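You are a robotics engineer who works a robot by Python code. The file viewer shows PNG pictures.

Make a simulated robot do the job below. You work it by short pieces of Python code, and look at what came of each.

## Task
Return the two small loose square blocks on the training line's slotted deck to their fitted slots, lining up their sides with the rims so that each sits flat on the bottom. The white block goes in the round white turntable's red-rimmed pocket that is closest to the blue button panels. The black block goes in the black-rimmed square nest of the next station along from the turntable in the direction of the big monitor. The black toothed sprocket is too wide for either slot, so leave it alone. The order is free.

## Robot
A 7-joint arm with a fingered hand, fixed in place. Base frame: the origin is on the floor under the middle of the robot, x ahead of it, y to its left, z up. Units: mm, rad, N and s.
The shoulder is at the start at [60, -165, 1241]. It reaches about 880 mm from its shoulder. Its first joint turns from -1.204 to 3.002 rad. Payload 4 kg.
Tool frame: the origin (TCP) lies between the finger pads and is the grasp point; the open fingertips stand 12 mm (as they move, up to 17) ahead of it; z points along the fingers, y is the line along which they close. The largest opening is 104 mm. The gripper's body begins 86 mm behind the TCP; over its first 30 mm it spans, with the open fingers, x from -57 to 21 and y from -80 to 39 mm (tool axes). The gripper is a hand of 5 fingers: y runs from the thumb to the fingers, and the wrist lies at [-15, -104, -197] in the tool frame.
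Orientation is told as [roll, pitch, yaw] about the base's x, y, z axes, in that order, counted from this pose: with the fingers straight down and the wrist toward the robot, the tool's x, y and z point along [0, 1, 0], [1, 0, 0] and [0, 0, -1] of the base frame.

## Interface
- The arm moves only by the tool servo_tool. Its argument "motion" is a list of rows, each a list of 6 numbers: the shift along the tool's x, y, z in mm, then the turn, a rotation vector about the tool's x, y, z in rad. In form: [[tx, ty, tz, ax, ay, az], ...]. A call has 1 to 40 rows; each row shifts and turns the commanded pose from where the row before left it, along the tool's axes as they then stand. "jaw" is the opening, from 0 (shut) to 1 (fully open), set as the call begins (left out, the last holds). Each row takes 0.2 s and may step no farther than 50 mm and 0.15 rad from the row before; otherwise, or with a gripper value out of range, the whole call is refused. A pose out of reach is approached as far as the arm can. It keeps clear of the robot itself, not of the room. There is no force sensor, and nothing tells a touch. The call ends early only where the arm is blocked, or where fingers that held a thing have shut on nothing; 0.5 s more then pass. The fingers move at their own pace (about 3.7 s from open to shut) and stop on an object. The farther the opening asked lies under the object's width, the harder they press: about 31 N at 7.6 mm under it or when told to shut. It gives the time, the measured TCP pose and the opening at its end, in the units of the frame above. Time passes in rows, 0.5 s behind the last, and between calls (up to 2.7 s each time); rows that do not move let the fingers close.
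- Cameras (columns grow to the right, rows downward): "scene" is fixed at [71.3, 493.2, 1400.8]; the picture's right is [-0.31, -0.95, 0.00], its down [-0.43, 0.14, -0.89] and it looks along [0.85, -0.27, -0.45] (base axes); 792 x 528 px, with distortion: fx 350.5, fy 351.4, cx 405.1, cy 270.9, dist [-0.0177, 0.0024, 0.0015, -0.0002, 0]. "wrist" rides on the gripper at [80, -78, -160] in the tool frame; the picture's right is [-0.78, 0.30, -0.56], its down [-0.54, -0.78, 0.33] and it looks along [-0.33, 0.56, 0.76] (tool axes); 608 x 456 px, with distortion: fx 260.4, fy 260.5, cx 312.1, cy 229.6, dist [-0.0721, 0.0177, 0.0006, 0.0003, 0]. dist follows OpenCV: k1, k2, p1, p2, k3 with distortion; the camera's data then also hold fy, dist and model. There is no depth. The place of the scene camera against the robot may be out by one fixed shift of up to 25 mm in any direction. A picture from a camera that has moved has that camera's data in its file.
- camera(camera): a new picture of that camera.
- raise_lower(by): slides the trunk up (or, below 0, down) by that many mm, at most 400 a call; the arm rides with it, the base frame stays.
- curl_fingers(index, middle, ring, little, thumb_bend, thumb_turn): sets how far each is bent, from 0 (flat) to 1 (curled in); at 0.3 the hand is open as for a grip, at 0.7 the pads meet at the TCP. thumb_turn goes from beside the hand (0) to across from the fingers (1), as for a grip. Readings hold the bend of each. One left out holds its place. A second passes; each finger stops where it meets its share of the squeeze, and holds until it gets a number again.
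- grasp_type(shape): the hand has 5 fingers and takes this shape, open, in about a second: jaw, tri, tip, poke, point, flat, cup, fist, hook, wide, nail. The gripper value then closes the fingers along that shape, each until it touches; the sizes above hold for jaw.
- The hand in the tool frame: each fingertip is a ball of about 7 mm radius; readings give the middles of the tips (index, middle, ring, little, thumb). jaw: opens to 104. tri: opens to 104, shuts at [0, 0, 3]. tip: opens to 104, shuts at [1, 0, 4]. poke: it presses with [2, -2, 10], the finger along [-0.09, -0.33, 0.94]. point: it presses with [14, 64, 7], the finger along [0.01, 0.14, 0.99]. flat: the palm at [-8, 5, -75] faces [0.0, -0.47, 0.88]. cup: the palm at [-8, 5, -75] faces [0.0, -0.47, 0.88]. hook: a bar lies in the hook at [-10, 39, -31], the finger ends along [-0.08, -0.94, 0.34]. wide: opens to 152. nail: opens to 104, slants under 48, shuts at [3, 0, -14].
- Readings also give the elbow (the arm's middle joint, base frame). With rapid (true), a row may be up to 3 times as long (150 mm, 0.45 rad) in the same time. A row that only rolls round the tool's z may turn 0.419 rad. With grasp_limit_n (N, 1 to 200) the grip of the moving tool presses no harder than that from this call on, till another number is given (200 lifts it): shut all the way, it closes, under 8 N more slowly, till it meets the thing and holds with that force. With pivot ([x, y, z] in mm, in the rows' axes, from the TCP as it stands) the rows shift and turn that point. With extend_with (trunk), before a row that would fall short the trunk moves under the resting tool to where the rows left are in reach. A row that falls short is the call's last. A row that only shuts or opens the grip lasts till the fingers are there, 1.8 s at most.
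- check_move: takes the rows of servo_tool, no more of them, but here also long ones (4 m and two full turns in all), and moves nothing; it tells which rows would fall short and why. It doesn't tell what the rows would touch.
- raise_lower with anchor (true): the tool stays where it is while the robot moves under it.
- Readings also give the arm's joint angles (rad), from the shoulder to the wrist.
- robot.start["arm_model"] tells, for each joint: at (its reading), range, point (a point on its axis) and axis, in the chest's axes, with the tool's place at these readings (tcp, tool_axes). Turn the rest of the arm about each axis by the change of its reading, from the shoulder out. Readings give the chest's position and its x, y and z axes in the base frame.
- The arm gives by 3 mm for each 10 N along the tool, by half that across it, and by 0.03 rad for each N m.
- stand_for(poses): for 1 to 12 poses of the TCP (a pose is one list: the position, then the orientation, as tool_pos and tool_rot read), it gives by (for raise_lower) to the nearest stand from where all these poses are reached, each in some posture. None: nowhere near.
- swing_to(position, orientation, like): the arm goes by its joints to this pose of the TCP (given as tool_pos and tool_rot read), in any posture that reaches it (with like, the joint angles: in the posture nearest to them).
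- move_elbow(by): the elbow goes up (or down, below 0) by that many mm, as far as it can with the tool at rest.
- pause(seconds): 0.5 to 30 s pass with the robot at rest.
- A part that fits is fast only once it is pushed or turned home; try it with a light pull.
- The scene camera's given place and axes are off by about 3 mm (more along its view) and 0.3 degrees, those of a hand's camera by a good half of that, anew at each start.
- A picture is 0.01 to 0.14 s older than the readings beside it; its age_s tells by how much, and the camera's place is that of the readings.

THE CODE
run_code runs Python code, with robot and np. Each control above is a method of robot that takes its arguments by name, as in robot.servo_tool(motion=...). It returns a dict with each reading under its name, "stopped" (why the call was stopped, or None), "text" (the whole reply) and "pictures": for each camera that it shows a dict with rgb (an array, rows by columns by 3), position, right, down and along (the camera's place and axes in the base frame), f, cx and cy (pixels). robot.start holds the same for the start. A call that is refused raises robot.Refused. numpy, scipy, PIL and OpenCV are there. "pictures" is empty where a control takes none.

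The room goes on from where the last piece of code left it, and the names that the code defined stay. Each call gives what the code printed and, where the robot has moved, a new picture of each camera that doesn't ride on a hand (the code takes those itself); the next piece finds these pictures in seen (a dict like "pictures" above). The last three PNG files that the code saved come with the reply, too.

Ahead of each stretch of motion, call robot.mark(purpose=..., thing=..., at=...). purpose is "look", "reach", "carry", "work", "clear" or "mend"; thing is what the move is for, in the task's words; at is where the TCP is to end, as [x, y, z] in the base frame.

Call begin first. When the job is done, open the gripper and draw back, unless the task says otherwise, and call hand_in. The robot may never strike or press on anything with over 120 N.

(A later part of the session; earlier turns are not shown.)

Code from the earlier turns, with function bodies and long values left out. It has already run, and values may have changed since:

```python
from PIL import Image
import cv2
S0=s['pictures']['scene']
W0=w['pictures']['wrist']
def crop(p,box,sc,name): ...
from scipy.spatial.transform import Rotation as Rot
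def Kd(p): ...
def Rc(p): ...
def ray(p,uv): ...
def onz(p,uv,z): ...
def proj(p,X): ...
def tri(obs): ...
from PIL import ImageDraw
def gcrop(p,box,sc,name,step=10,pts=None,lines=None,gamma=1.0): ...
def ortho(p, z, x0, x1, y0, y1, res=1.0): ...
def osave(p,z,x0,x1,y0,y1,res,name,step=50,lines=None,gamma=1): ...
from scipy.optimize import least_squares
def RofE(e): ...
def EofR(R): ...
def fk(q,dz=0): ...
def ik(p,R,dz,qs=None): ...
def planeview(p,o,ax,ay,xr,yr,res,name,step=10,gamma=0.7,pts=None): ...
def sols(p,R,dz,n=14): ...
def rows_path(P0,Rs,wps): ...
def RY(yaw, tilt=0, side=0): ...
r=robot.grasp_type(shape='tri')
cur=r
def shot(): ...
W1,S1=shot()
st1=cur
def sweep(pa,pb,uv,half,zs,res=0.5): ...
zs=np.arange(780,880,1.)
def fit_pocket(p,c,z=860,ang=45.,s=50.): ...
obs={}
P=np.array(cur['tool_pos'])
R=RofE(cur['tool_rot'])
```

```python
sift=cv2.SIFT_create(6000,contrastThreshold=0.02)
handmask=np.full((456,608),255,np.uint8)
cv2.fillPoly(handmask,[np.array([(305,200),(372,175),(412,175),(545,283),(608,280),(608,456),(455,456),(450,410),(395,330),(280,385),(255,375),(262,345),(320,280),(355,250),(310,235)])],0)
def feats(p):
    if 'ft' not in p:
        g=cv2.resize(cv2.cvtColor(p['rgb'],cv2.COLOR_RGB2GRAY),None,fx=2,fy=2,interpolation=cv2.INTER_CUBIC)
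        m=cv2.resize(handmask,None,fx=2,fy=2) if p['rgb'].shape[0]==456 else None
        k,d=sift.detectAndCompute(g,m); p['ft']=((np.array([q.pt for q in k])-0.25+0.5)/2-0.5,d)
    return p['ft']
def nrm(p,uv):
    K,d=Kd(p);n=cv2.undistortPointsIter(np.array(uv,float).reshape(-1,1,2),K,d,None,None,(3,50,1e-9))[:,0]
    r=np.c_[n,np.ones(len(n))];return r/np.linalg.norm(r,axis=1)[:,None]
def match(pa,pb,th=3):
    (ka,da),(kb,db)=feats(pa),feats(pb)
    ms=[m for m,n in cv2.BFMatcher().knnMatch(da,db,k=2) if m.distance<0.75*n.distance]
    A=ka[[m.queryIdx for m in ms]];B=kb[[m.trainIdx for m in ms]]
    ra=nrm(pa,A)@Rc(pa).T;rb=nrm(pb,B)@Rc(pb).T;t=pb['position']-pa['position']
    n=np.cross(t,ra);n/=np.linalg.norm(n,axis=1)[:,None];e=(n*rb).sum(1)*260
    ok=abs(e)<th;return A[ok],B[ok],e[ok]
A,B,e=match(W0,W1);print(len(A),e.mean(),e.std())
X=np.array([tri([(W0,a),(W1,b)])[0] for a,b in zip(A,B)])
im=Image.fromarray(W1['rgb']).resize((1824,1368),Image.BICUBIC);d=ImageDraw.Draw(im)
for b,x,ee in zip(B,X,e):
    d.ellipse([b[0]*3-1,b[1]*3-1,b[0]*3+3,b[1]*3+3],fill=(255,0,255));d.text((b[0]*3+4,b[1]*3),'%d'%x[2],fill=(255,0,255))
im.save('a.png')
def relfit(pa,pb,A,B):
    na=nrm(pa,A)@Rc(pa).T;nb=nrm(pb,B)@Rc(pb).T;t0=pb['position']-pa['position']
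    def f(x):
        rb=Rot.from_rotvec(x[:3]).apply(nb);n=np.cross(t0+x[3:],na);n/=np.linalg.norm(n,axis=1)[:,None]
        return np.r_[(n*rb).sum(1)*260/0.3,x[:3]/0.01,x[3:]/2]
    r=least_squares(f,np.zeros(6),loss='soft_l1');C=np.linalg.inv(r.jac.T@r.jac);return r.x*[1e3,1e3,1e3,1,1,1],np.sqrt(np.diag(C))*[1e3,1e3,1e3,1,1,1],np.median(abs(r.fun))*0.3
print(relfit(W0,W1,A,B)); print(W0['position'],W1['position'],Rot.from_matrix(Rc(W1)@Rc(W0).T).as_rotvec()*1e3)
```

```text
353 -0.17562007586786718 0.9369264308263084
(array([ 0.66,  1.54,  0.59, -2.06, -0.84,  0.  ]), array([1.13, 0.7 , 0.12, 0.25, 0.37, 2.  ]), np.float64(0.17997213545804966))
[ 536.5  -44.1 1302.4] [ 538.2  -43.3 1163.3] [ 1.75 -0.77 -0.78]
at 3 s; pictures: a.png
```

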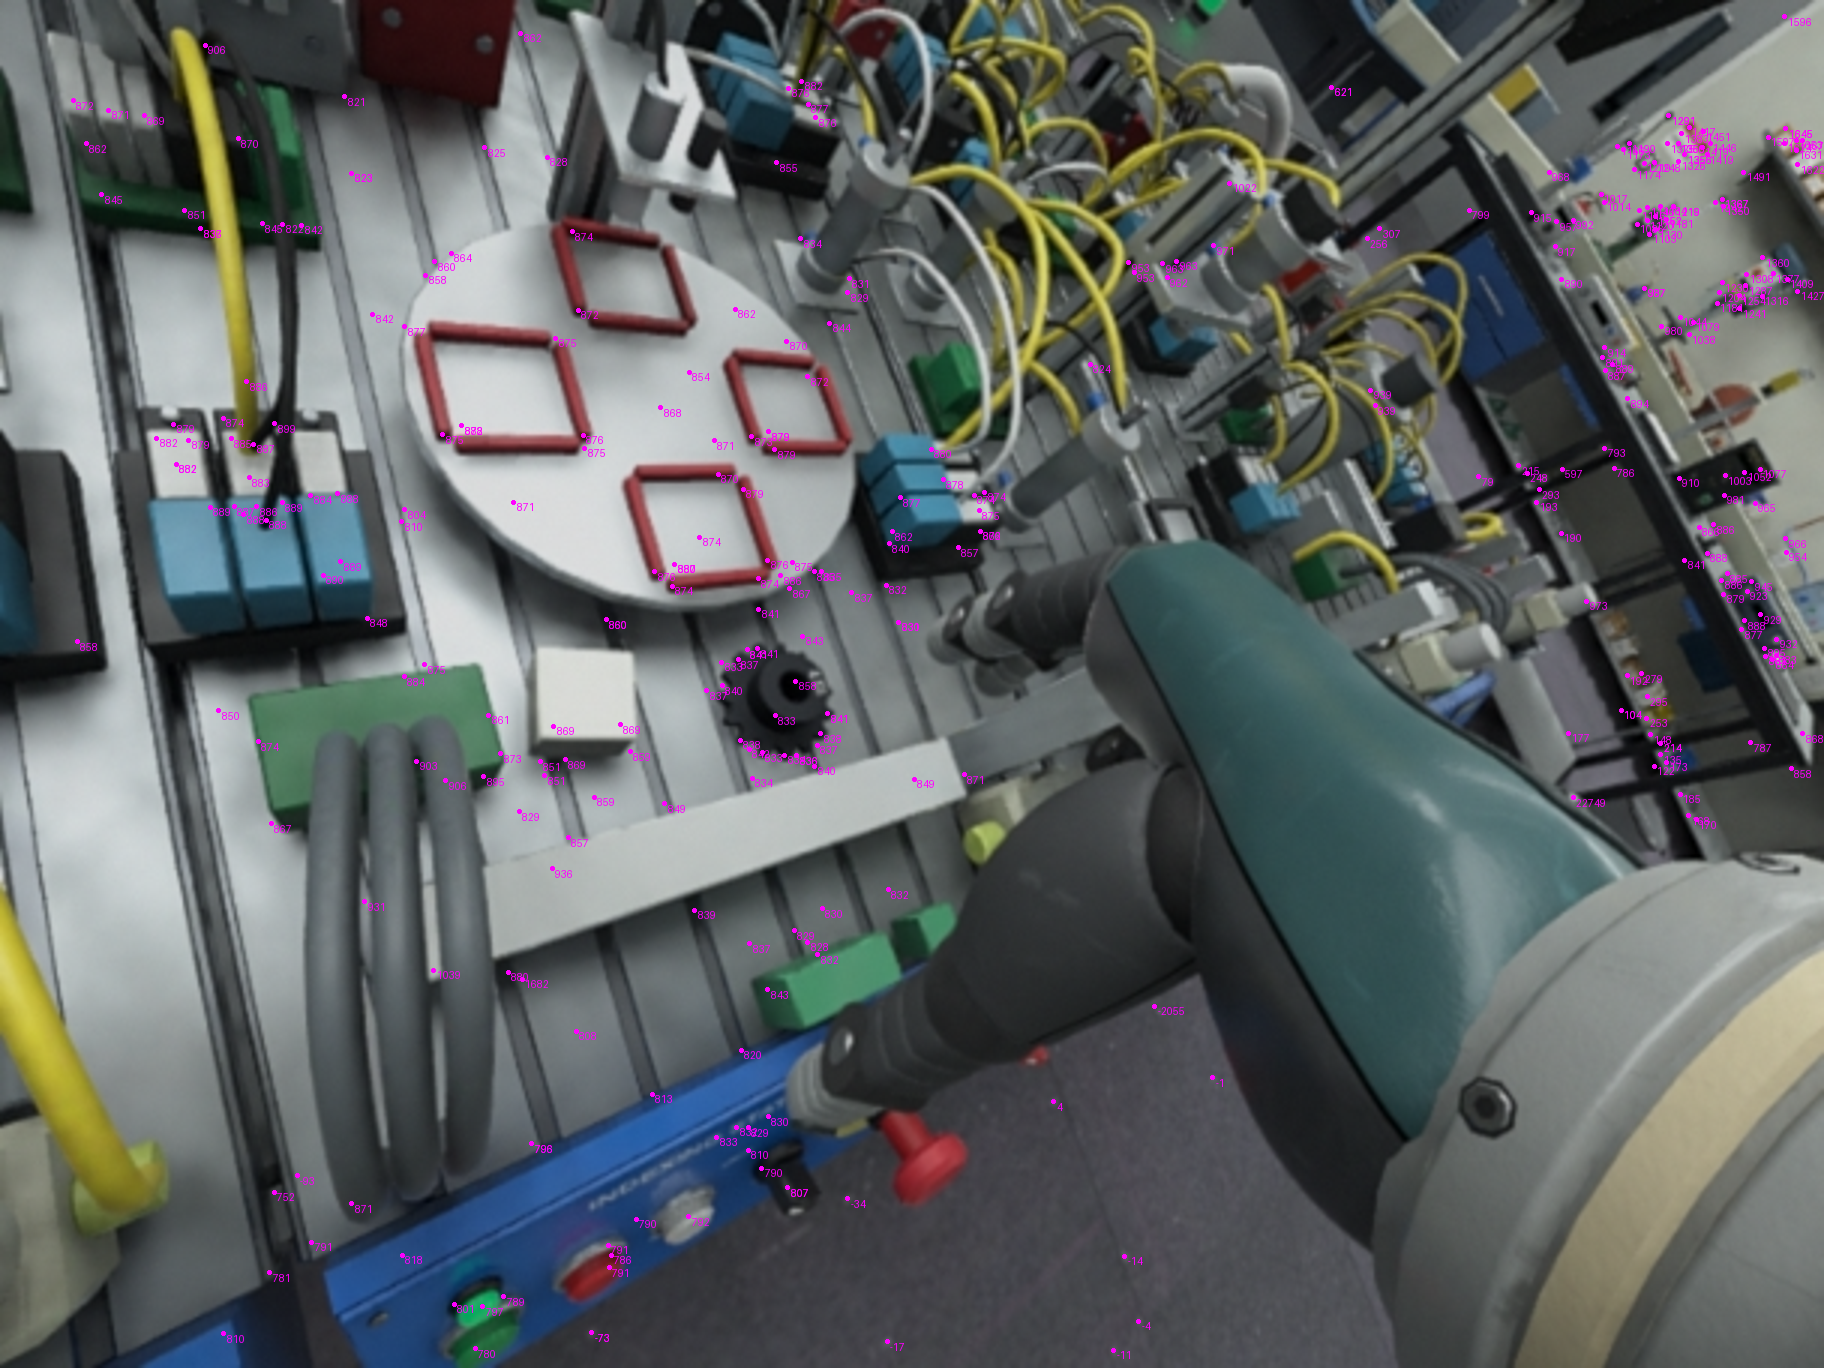

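```python
from scipy.spatial.transform import Slerp
from scipy.interpolate import BSpline
def pose(): return np.array(cur['tool_pos'],float),RofE(cur['tool_rot'])
def plan(ctrl,Rend,n,start=None,rot=(0,1)):
    P_,R_=pose() if start is None else start
    C=np.array([P_,*ctrl],float);k=min(2,len(C)-1)
    t=np.r_[[0]*k,np.linspace(0,1,len(C)-k+1),[1]*k];c=BSpline(t,C,k)(np.linspace(0,1,600))
    L=np.r_[0,np.cumsum(np.linalg.norm(np.diff(c,axis=0),axis=1))]
    u=np.arange(1,n+1)/n;s=0.35*u+0.65*(3*u**2-2*u**3)
    pts=np.stack([np.interp(s*L[-1],L,c[:,i]) for i in range(3)],1)
    Rs=Slerp([0,1],Rot.from_matrix([R_,Rend]))(np.clip((0.5*(u+s)-rot[0])/(rot[1]-rot[0]),0,1)).as_matrix()
    rows=rows_path(P_,R_,list(zip(pts,Rs)));a=np.array(rows)
    print('rows',n,'max step %.1f mm %.3f rad'%(np.linalg.norm(a[:,:3],axis=1).max(),np.linalg.norm(a[:,3:],axis=1).max()))
    return rows,pts,Rs
def go(rows,**kw):
    global cur
    cur=robot.servo_tool(motion=rows,**kw);print(cur['text']);return cur
rows,pts,Rs=plan([[657,-42,985],[658,-39,920]],RY(31,7),10)
print(robot.check_move(motion=rows)['text'])
robot.mark(purpose='reach',thing='white block',at=[660,-38,858])
go(rows,jaw=0.48)
W2,S2=shot(); st2=cur
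crop(W2,(0,0,608,456),2,'a.png')
gcrop(S2,(490,220,680,380),6,'b.png',gamma=0.7)
```

```text
rows 10 max step 17.9 mm 0.064 rad
every row is in reach
fingertips at the last pose, as now bent (base frame): [[701.0, 1.0, 926.0], [711.0, -14.0, 925.0], [658.0, -64.0, 972.0], [661.0, -76.0, 976.0], [606.0, -67.0, 912.0]]
time_s: 6.1
tool_pos: [655.3, -37.0, 920.7]
tool_rot: [0.006, -0.123, 0.534]
opening: 49.7
shape: tri
bend: [0.51, 0.51, 0.95, 0.96, 0.5, 1.0]
fingertips: [[8.6, 31.8, 3.9], [-8.6, 32.3, 4.0], [-25.5, -6.8, -54.8], [-36.4, -8.5, -61.8], [-0.2, -32.7, 3.1]]
joint angles: [1.407, 0.639, -1.318, 1.581, -2.012, 1.014, -2.695]
elbow: [341.1, -350.6, 1059.2]
joints allow a turn about the tool's z of: [2.793, -0.175]
trunk travel left (down, up): [-596.0, 314.0]
chest position: [4.1, -2.1, 1101.9]
chest axes: [[1.0, 0.0, -0.0031], [0.0, 1.0, 0.0022], [0.0031, -0.0022, 1.0]]
at 6 s; pictures: scene, a.png, b.png
```

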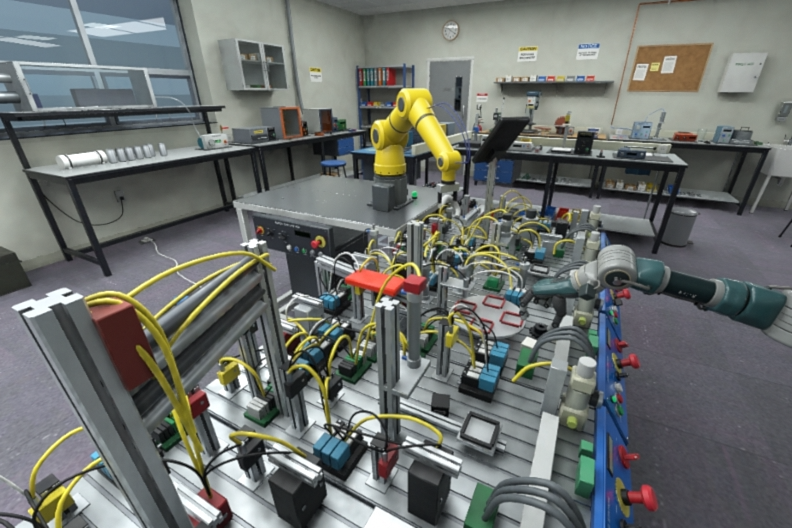

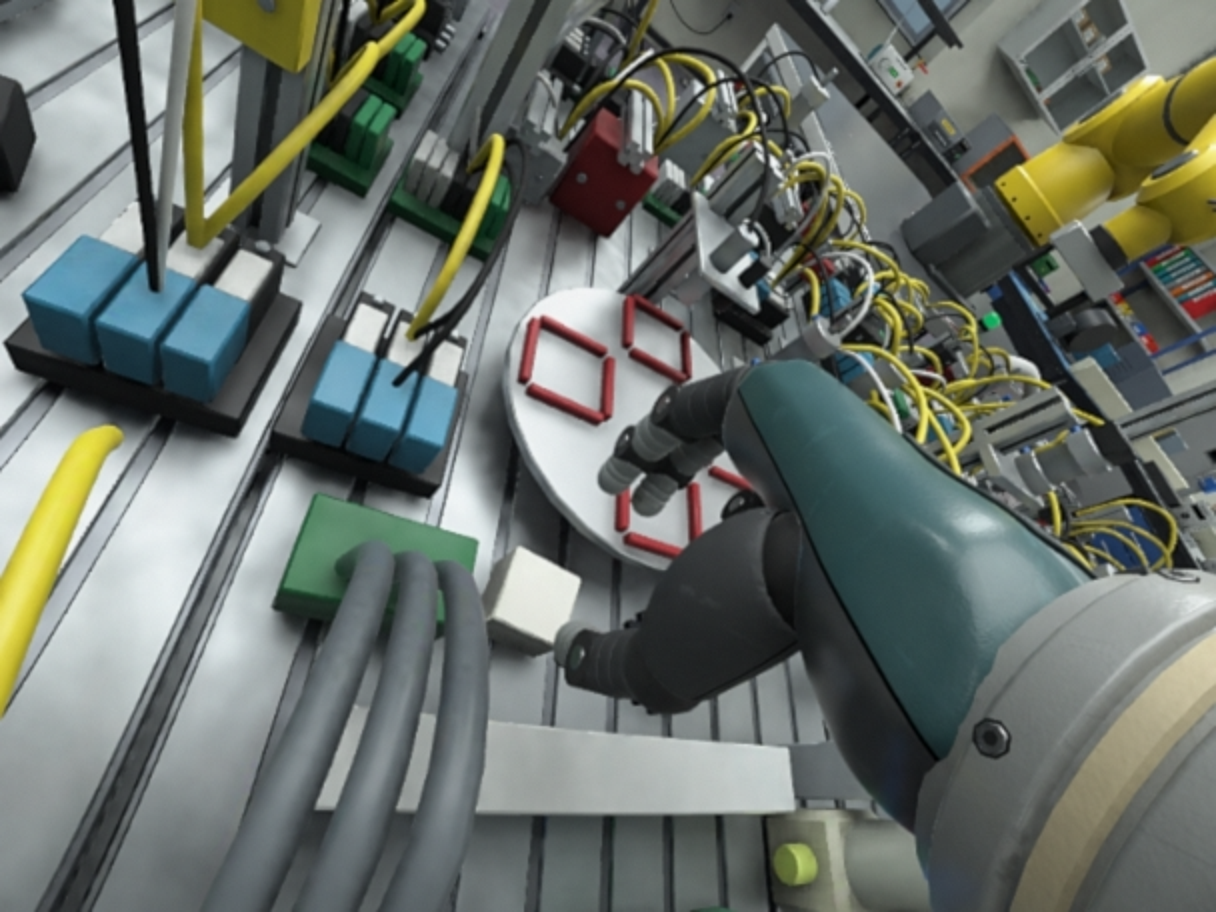

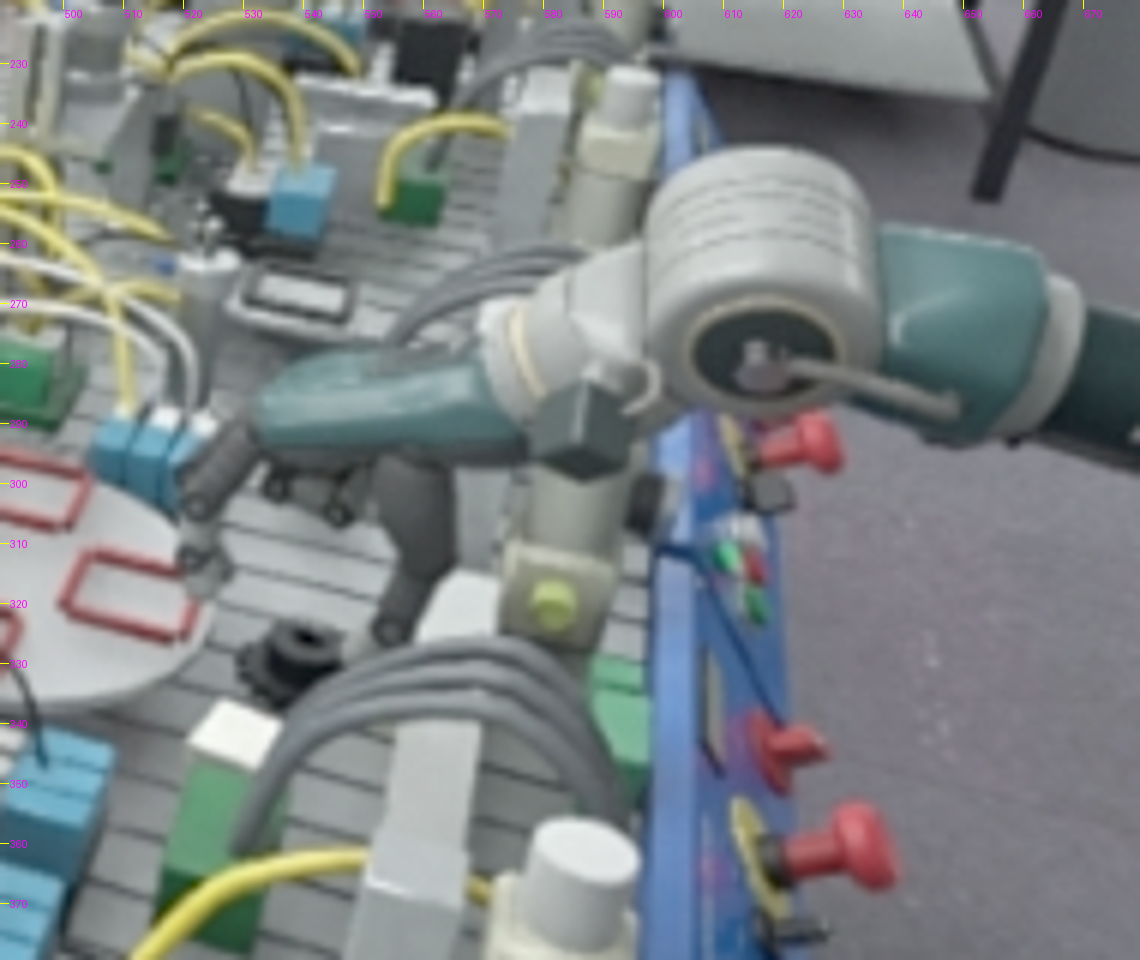

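```python
for nm,uv in {'pL':(284,185),'pB':(329,169)}.items():
    t,c=fit_pocket(W2,onz(W2,uv,865),z=865); obs[nm]['W2']=c; print(nm,t,c)
    for a,b in (('W0','W2'),('W1','W2')):
        print(a,b,tri([(globals()[a],obs[nm][a]),(globals()[b],obs[nm][b])]))
for a in (W0,W1):
    A,B,e=match(a,W2);print(len(A),e.mean(),e.std(),relfit(a,W2,A,B))
P,R=pose();tips=np.array(cur['fingertips'])@R.T+P
gcrop(W2,(225,215,360,340),8,'a.png',pts=proj(W2,tips))
planeview(S2,P+6*R[:,0],R[:,1],R[:,2],(-100,100),(-120,50),0.2,'b.png',step=10,pts=[(t[1],t[2],7) for t in cur['fingertips']])
gcrop(W2,(0,0,250,320),4,'c.png')
```

```text
pL [753.53  57.58  45.24  53.4   81.85   4.25  -6.25] [285.04 183.47]
W0 W2 (array([754.51,  58.39, 864.05]), [np.float64(0.44980766478903306), np.float64(0.44980766478903184)])
W1 W2 (array([765.23,  62.31, 854.27]), [np.float64(0.722334112710254), np.float64(0.7223341127103424)])
pB [848.78  57.69  44.25  53.1   59.74   5.57  -5.04] [328.95 168.45]
W0 W2 (array([850.89,  58.55, 863.63]), [np.float64(0.34720720022491264), np.float64(0.34720720022486223)])
W1 W2 (array([863.18,  61.84, 855.8 ]), [np.float64(0.7039527081655083), np.float64(0.7039527081654315)])
49 0.36671797232681386 0.9330538955406777 (array([ 7.29,  7.26, -1.05,  2.19, -0.1 , -0.03]), array([2.74, 2.74, 1.18, 0.52, 0.52, 1.99]), np.float64(0.32870209884997964))
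72 0.7139753945158268 0.9727287981582211 (array([-1.47,  1.22,  0.52,  2.56,  1.73,  0.31]), array([1.96, 3.91, 0.77, 0.9 , 0.8 , 2.  ]), np.float64(0.3255576848168794))
at 6 s; pictures: a.png, b.png, c.png
```

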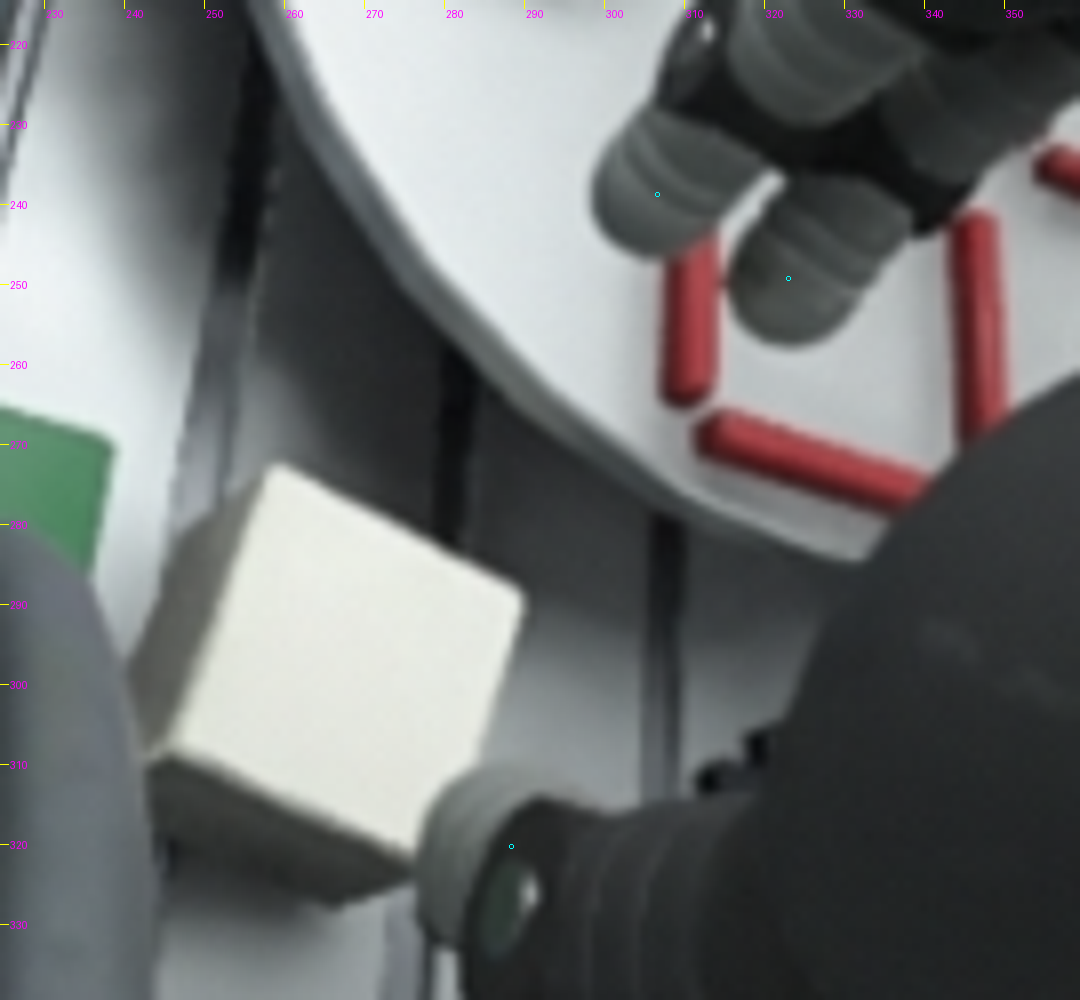

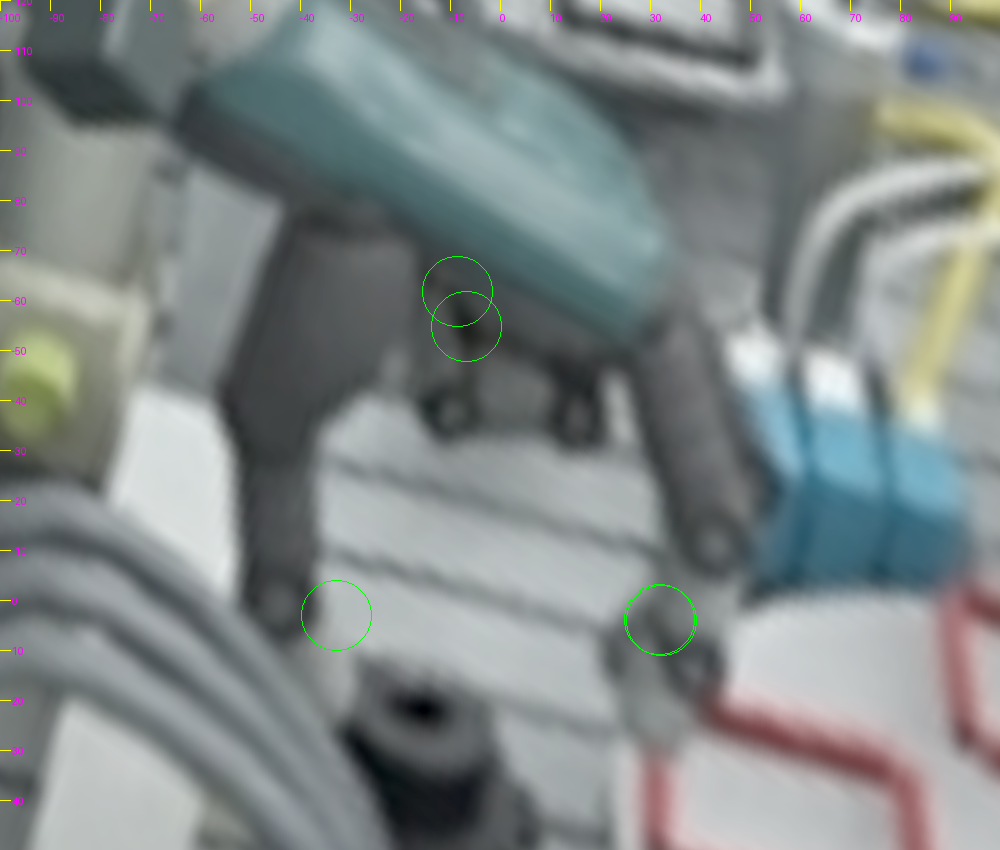

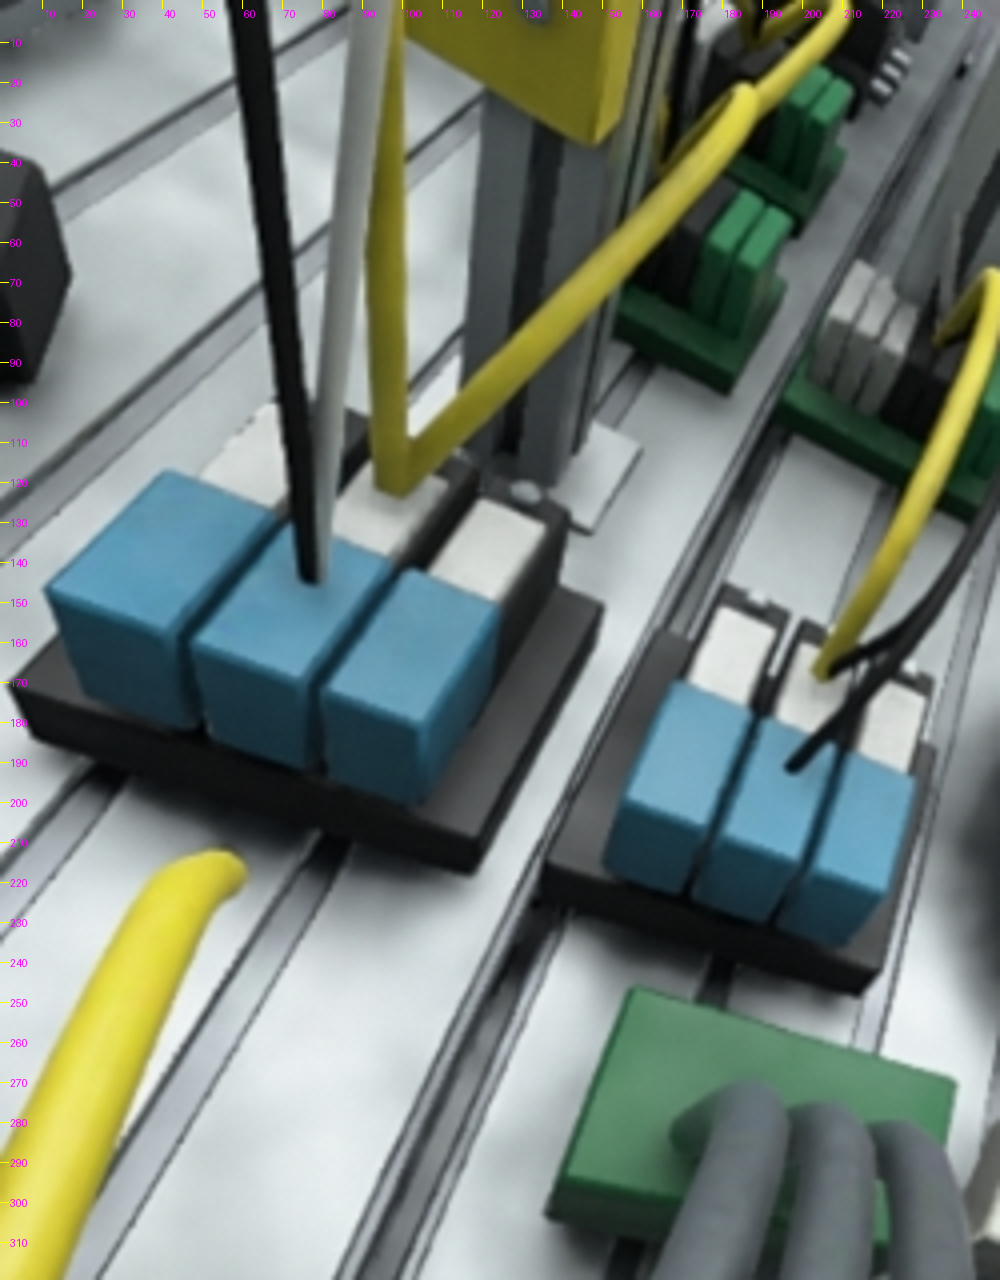

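```python
views={'S':S0,'W0':W0,'W1':W1,'W2':W2}
obs.update({'w_fi':{'S':(527,336),'W0':(189.7,247.5),'W1':(210.7,216.5),'W2':(290.5,288.5)},
'w_fp':{'W0':(189.7,270),'W1':(211.5,245.7),'W2':(279.5,322.5)},
'w_np':{'S':(532,347.8),'W0':(164.5,271),'W1':(178.7,245.7),'W2':(245.5,307.5)},
'w_ni':{'S':(520.8,343.2),'W0':(164.5,247.5),'W1':(178.2,215.2),'W2':(258.3,271.8)},
'g_fi':{'W0':(150.6,253.4),'W1':(159.5,220.3),'W2':(239.2,269.5)},
'g_ni':{'W0':(95.8,263.8),'W2':(157.3,245.8)},
'v1':{'W0':(119.5,214.2),'W2':(228.7,193.3),'S':(497.3,340.7)},
'v2':{'W0':(40,223.7),'W2':(124,150)},
'vb1':{'W0':(62.3,257),'W2':(118,218.3)},
'vb2':{'W2':(7.5,184),'S':(490,402.7)},
'v3':{'W2':(10.3,146.5),'S':(494,382.3)},
'v4':{'W2':(41,116.5),'S':(478.3,377.2)}})
hand=[]
for stt,px,yz,tip in ((robot.start,3,(-63,14.5),4),(st1,3,(-61,17.5),4),(st2,6,(31,23),0)):
    P_=np.array(stt['tool_pos']);R_=RofE(stt['tool_rot'])
    hand.append((P_+R_@stt['fingertips'][tip],proj(S0,P_+R_@[px,*yz])[0]))
auto=[]
def addauto(a,b,th=4):
    A,B,e=match(views[a],views[b],th)
    for x,y in zip(A,B): auto.append({a:x,b:y})
    print(a,b,len(A))
for a,b in (('W0','W1'),('W0','W2'),('W1','W2')): addauto(a,b)
P_=np.array(st2['tool_pos']);R_=RofE(st2['tool_rot'])
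tipc=[((P_+R_@st2['fingertips'][i]-W2['position'])@Rc(W2),nrm(W2,uv)[0]) for i,uv in((0,(306.3,238.8)),(1,(323,249.7)))]
def BA(sp=1.0,sr=0.002):
    names=list(views);tr=list(obs.values())+auto;n=len(tr);m=len(names)
    N=np.zeros((n,m,3));N[...,2]=1;Wt=np.zeros((n,m))
    for i,t in enumerate(tr):
        for k,uv in t.items():
            j=names.index(k);N[i,j]=nrm(views[k],uv)[0]
            Wt[i,j]=views[k]['f']/((0.12 if list(obs)[i] in('pF','pR','pL','pB') else 0.3) if i<len(obs) else 0.5)
    Rs0=np.array([Rc(views[k]) for k in names]);Ps0=np.array([views[k]['position'] for k in names])
    def cams(x):
        he=x[:6];d=x[6:].reshape(m,6);Rs=Rs0.copy();Ps=Ps0.copy()
        Ps[1:]+=Rs0[1:]@he[:3];Rs[1:]=Rs0[1:]@Rot.from_rotvec(he[3:]*1e-3).as_matrix()
        return Rot.from_rotvec(d[:,3:]*1e-3).as_matrix()@Rs,Ps+d[:,:3]
    def pts(Rs,Ps):
        r=np.einsum('jab,ijb->ija',Rs,N);M=np.eye(3)-r[...,None]*r[...,None,:];w=Wt**2
        for it in range(2):
            A=(M*w[...,None,None]).sum(1);b=(np.einsum('ijab,jb->ija',M,Ps)*w[...,None]).sum(1)
            X=np.linalg.solve(A,b[...,None])[...,0];D=X[:,None]-Ps;dist=np.linalg.norm(D,axis=2);w=(Wt/dist)**2
        return X,np.cross(r,D/dist[...,None])*Wt[...,None]
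    def f(x):
        Rs,Ps=cams(x);X,E=pts(Rs,Ps);s=(E**2).sum((1,2));E=E*np.sqrt(np.log1p(s/4)/(s/4+1e-12))[:,None,None]
        d=x[6:].reshape(m,6)
        h=[np.cross(Rs[0]@nrmS,(Q-Ps[0])/np.linalg.norm(Q-Ps[0]))*350/0.8 for Q,nrmS in hn]
        Rh=Rot.from_rotvec(x[3:6]*1e-3).as_matrix()
        tc=[np.cross(Rh@n_,(Q-x[:3])/np.linalg.norm(Q))*260/0.5 for Q,n_ in tipc]
        return np.r_[E[Wt>0].ravel(),x[:3]/2,x[3:6]/3,d[0,:3]/15,d[0,3:]/5,d[1:,:3].ravel()/sp,d[1:,3:].ravel()/(sr*1e3),np.ravel(h),np.ravel(tc)]
    hn=[(Q,nrm(S0,uv)[0]) for Q,uv in hand]
    x0=np.zeros(6+6*m);x0[6:9]=[5,0,15]
    r=least_squares(f,x0,diff_step=None,jac='3-point');Rs,Ps=cams(r.x);X,E=pts(Rs,Ps)
    print('handeye',r.x[:6]);out={}
    for j,k in enumerate(names):
        print(k,r.x[6+6*j:12+6*j]);q=dict(views[k]);q.update(position=Ps[j],right=Rs[j][:,0],down=Rs[j][:,1],along=Rs[j][:,2]);out[k]=q
    for i,k in enumerate(obs): print(k,X[i],np.linalg.norm(E[i],axis=1))
    return out,r.x,X
V,xb,Xb=BA()
```

```text
W0 W1 356
W0 W2 50
W1 W2 75
handeye [ 0.22  0.14  1.35  0.52 -0.08 -0.61]
S [ 5.17 -4.45 11.57 -0.16 -2.27 -0.07]
W0 [ 0.18  0.24  0.12 -0.78 -0.86 -0.19]
W1 [-1.41 -0.69 -0.64 -0.05  1.56  0.31]
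W2 [ 0.6   0.08  0.16  0.52  0.15 -0.24]
pF [755.5  -38.16 863.65] [0.02 0.17 0.14 0.  ]
pR [851.43 -38.04 863.82] [0.14 0.05 0.06 0.  ]
pL [755.32  57.79 864.23] [0.   0.61 0.26 0.33]
pB [851.84  58.17 863.45] [0.   0.11 0.13 0.14]
w_fi [691.22 -44.73 848.6 ] [1.   0.37 0.98 0.38]
w_fp [658.55 -63.71 849.55] [0.   1.46 1.14 1.67]
w_np [640.11 -32.87 846.93] [8.82 2.22 1.84 1.85]
w_ni [671.04 -12.64 847.32] [0.38 0.44 0.25 0.08]
g_fi [650.36  -1.68 856.3 ] [0.   0.24 1.15 0.74]
g_ni [602.95  48.72 850.97] [0.   0.24 0.   0.13]
v1 [671.93  62.22 875.69] [4.98 2.43 0.   0.57]
v2 [611.62 126.04 872.45] [0.   2.04 0.   1.13]
vb1 [595.2   93.8  823.54] [0.   0.39 0.   0.22]
vb2 [541.83 147.27 822.55] [0.72 0.   0.   0.35]
v3 [549.86 140.34 872.59] [1.06 0.   0.   0.45]
v4 [573.   164.11 871.87] [0.41 0.   0.   0.19]
at 6 s; pictures: none, as the robot has not moved
```

```python
del obs['w_np']['S']
def box(c,yaw,s,z0,z1):
    a=np.radians(yaw);u=np.array([np.cos(a),np.sin(a)]);v=np.array([-u[1],u[0]])
    q=[np.array(c[:2])+s/2*(i*u+j*v) for i,j in((1,1),(1,-1),(-1,-1),(-1,1),(1,1))]
    return [np.array([[*k,z] for k in q]) for z in(z0,z1)]+[np.array([[*k,z0],[*k,z1]]) for k in q[:4]]
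def circ(c,r,z):
    a=np.linspace(0,2*np.pi,120);return np.c_[c[0]+r*np.cos(a),c[1]+r*np.sin(a),np.full(120,z)]
M=box((665,-38.3),31.5,36.5,820,848)+[circ((803.5,10),102.5,861),circ((803.5,10),102.5,853)]+box((755.5,-38.1),45,48,861,866)
gcrop(V['W2'],(225,215,360,340),8,'a.png',lines=[proj(V['W2'],L) for L in M])
gcrop(V['W1'],(150,140,290,270),8,'b.png',lines=[proj(V['W1'],L) for L in M])
osave(V['W2'],848,610,730,-100,20,0.12,'c.png',step=10,lines=M[:2])
```

```text
at 6 s; pictures: a.png, b.png, c.png
```

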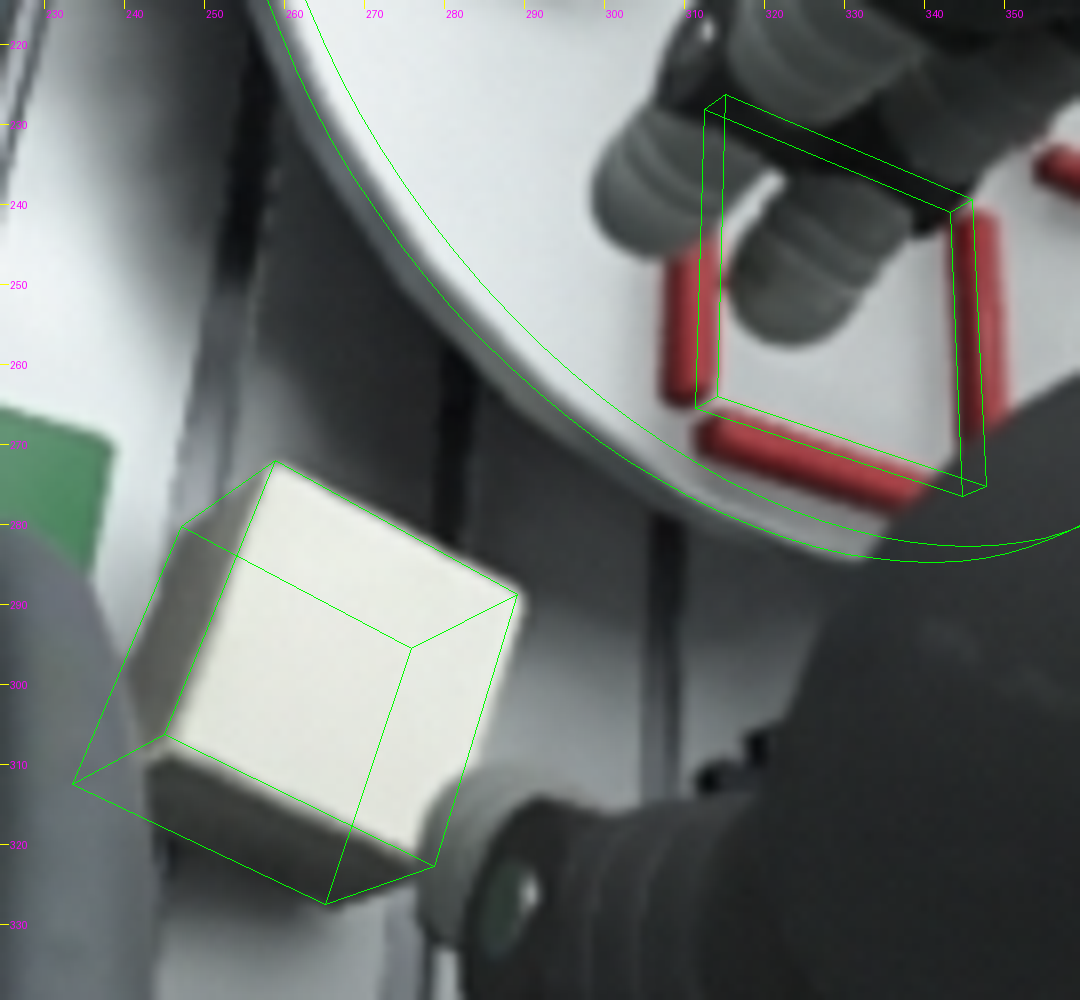

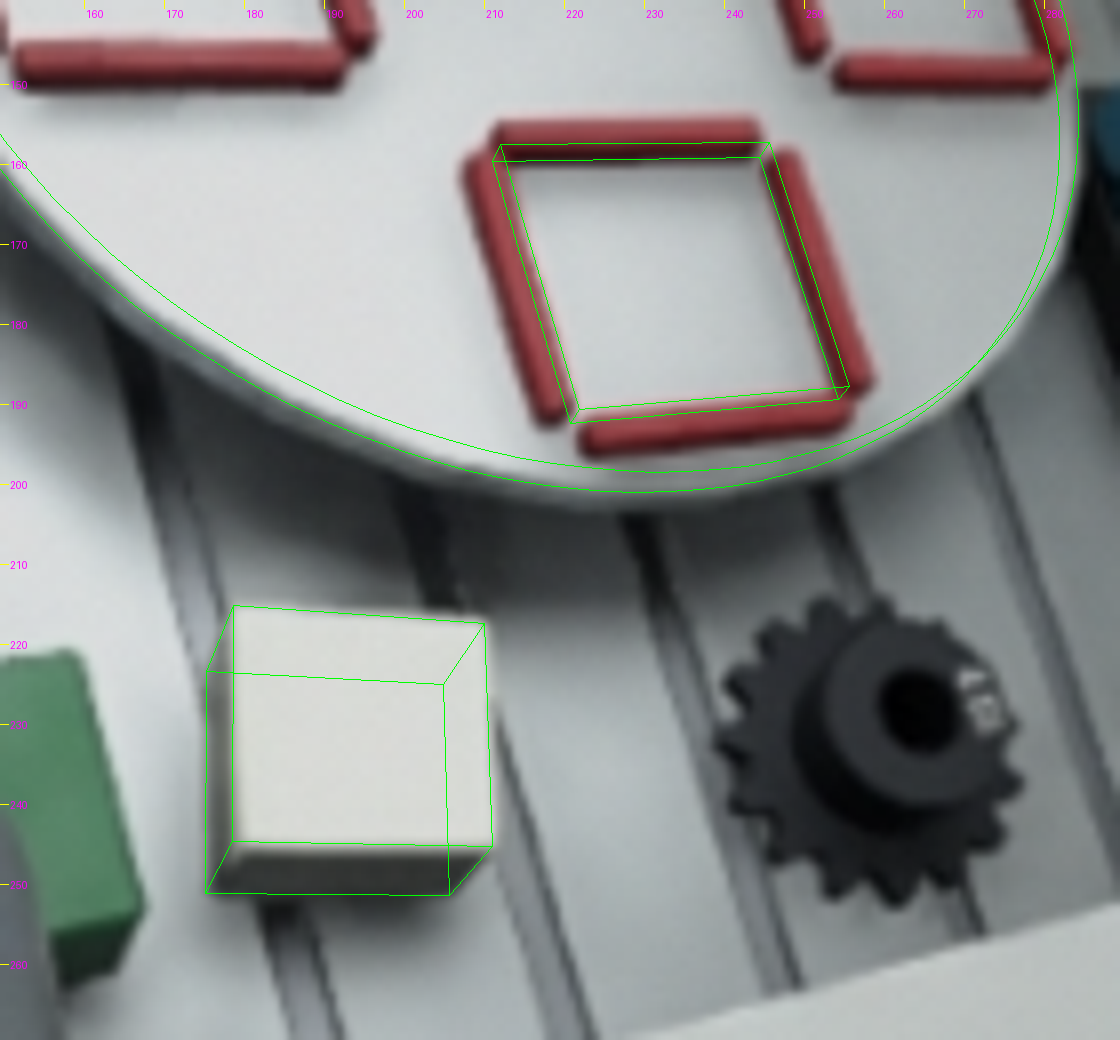

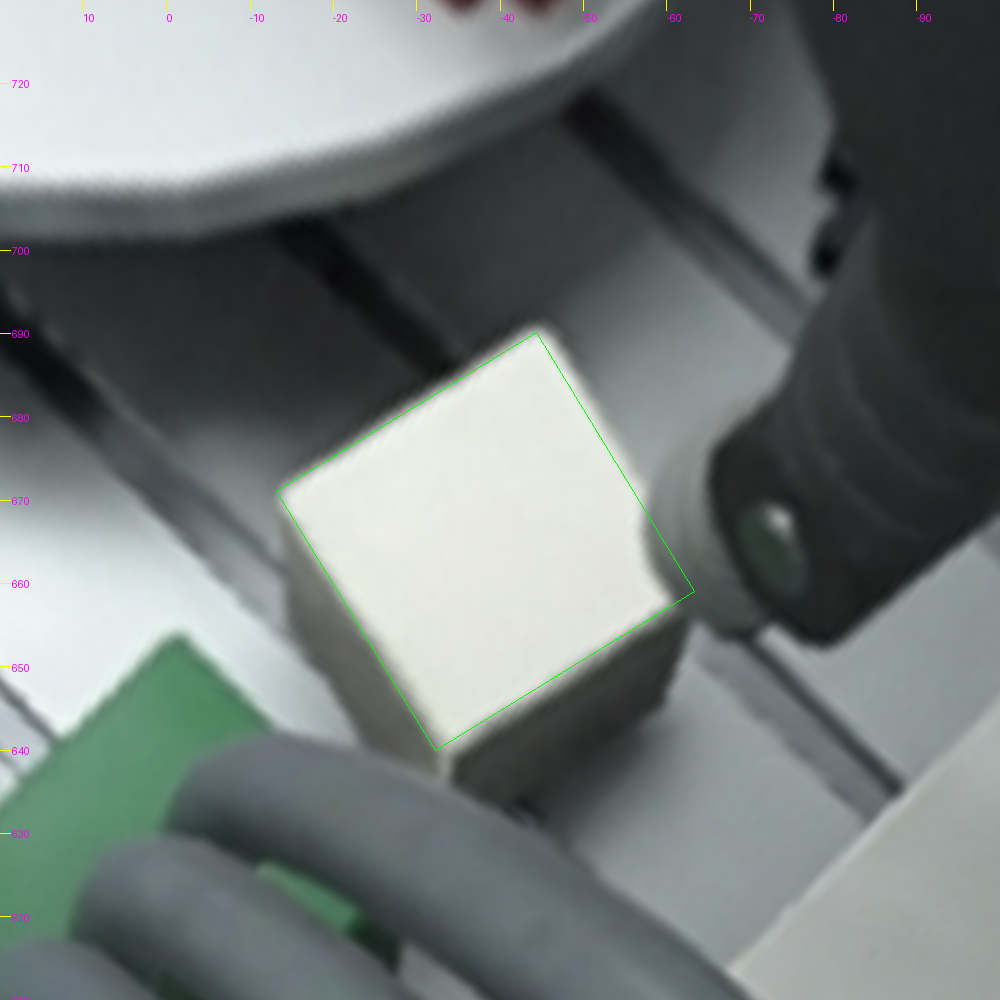

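```python
print(tri([(V['W0'],(273.3,266.5)),(V['W1'],(316,246)),(V['W2'],(394.3,373))]))
print(tri([(V['W0'],(278,281.5)),(V['W1'],(322.3,265)),(V['W2'],(398,406))]))
def blend(ps,z,x0,x1,y0,y1,res,name):
    ims=[]
    for i,p in enumerate(ps):
        osave(p,z,x0,x1,y0,y1,res,'/tmp/t.jpg',step=20);ims.append(np.array(Image.open('/tmp/t.jpg')))
    Image.fromarray(np.hstack(ims)).save(name)
blend([V['W1'],V['W2']],840,520,780,-240,40,0.35,'a.png')
# nearest grey cable: intersect W1 centre line with W2 centre line
c1=np.array([(145,243),(150,260),(154,285),(156.5,320),(156.5,355),(155,385)]);c2=np.array([(224,284),(230,297),(234,320),(234,350),(230,380),(222,415),(210,452)])
t=np.linspace(0,len(c2)-1,300);c2d=np.c_[np.interp(t,range(len(c2)),c2[:,0]),np.interp(t,range(len(c2)),c2[:,1])]
cs=np.array([(534,350),(538,340),(545,333.5),(555,328.5),(567,326.3),(578,328),(587,335),(593,348)]);t=np.linspace(0,len(cs)-1,200);csd=np.c_[np.interp(t,range(len(cs)),cs[:,0]),np.interp(t,range(len(cs)),cs[:,1])]
for a in c2:
    X,e=min((tri([(V['W2'],a),(V['S'],b)]) for b in csd),key=lambda r:r[1][0]);print(X,e[0].round(1),(X-[665,-38.6,842])@RY(31))
```

```text
(array([ 733.83, -189.56,  862.2 ]), [np.float64(0.18193513455466298), np.float64(0.8297675498392679), np.float64(0.7047521081134638)])
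(array([ 711.26, -209.67,  863.6 ]), [np.float64(0.7390524482090969), np.float64(0.17787040092097656), np.float64(0.6649118807861869)])
[607.96  -8.93 906.74] 0.0 [ 54.81 -33.61 -64.74]
[624.74 -17.98 866.25] 0.0 [ 38.41 -23.89 -24.25]
[582.66 -28.04 950.8 ] 0.1 [  51.46  -65.14 -108.8 ]
[571.97 -37.2  959.95] 0.1 [  49.12  -79.02 -117.95]
[563.31 -43.96 964.49] 0.0 [  47.78  -89.92 -122.49]
[554.47 -50.29 966.87] 0.2 [  46.9  -100.76 -124.87]
[545.94 -56.8  965.17] 0.1 [  45.71 -111.43 -123.17]
at 6 s; pictures: a.png
```

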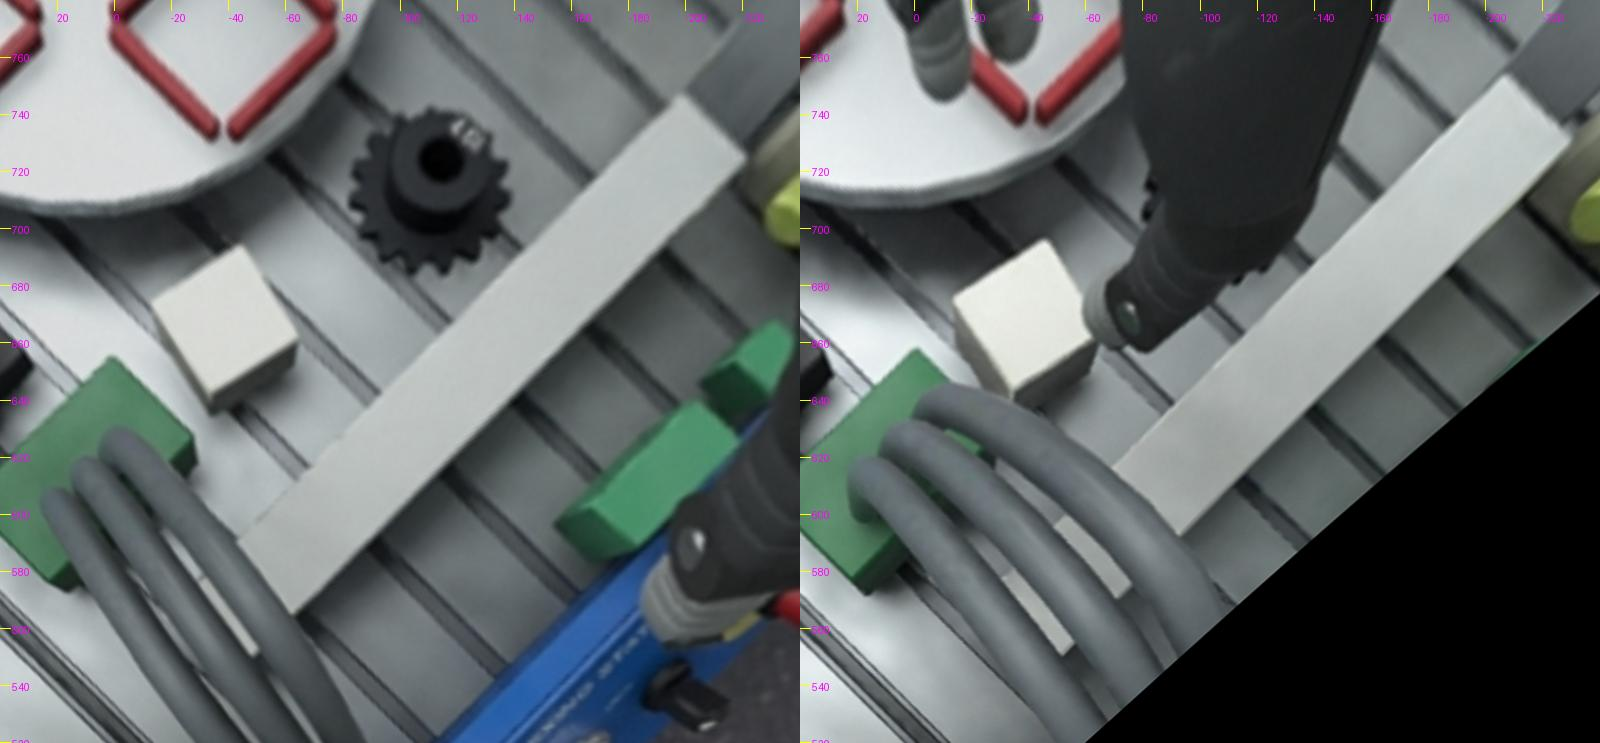

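```python
P,R=pose()
def intool(p,uv,x):
    o,r=ray(p,uv);o=R.T@(o-P);r=R.T@r;return o+r*(x-o[0])/r[0]
for n,uv,xs in (('DIP',(311,220),(14,16)),('PIP',(332,201.5),(14,16)),('thumbIP',(288.3,328),(7,9,11))):
    print(n,[intool(V['W2'],uv,x) for x in xs])
SV2=dict(V['S']);SV2['rgb']=S2['rgb']
for n,a,b in (('DIP',(311,220),(521.3,311.8)),('PIP',(332,201.5),(522.3,303)),('thumbIP',(288.3,328),(554.2,324.3)),('tip',(306.3,238.8),(523.7,317))):
    X,e=tri([(V['W2'],a),(SV2,b)]);print(n,R.T@(X-P),e[0])
gcrop(SV2,(505,270,615,350),10,'a.png',gamma=0.7,pts=proj(SV2,np.r_[np.array(cur['fingertips'])@R.T+P,[V['W2']['position']]]))
gcrop(W2,(270,175,390,360),6,'b.png',gamma=0.6)
# cable: assume a vertical plane through W0/W1 views
c0=np.array([(139,273),(143,290),(145,315),(145.7,340),(145,365)]);
for p,c in ((V['W1'],c1),(V['W0'],c0)):
  for a in c:
    X,e=min((tri([(p,a),(V['S'],b)]) for b in csd),key=lambda r:r[1][0]);print(X,e[0].round(1),(X-[665,-38.6,842])@RY(31))
```

```text
DIP [array([14.  , 44.67, -3.95]), array([16.  , 40.92, -8.77])]
PIP [array([ 14.  ,  51.15, -28.5 ]), array([ 16.  ,  47.21, -32.56])]
thumbIP [array([  7.  , -40.92, -15.99]), array([  9.  , -41.91, -20.  ]), array([ 11.  , -42.9 , -24.02])]
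DIP [ 17.58  38.2  -13.67] 0.887015074821382
PIP [ 18.4   42.49 -38.45] 0.7597457293964298
thumbIP [  8.24 -40.67 -18.65] 0.8812185437632198
tip [ 9.23 31.42  2.02] 0.2097144076840158
[605.36 -11.65 913.88] 0.0 [ 53.82 -37.24 -71.88]
[587.54 -25.77 945.63] 0.0 [  50.89  -59.79 -103.63]
[570.8  -38.46 960.78] 0.0 [  48.64  -80.68 -118.78]
[551.71 -51.59 967.86] 0.1 [  47.21 -103.8  -125.86]
[533.89 -63.22 959.97] 0.1 [  46.42 -125.06 -117.97]
[517.19 -74.06 934.15] 1.0 [  45.73 -144.96  -92.15]
[612.03  -7.64 885.84] 0.0 [ 53.81 -29.46 -43.84]
[586.45 -27.46 947.41] 0.1 [  50.01  -61.6  -105.41]
[562.14 -44.68 964.89] 0.2 [  47.77  -91.3  -122.89]
[541.   -58.85 963.61] 0.1 [  46.51 -116.72 -121.61]
[518.27 -73.74 933.64] 0.0 [  45.45 -143.87  -91.64]
at 6 s; pictures: a.png, b.png
```

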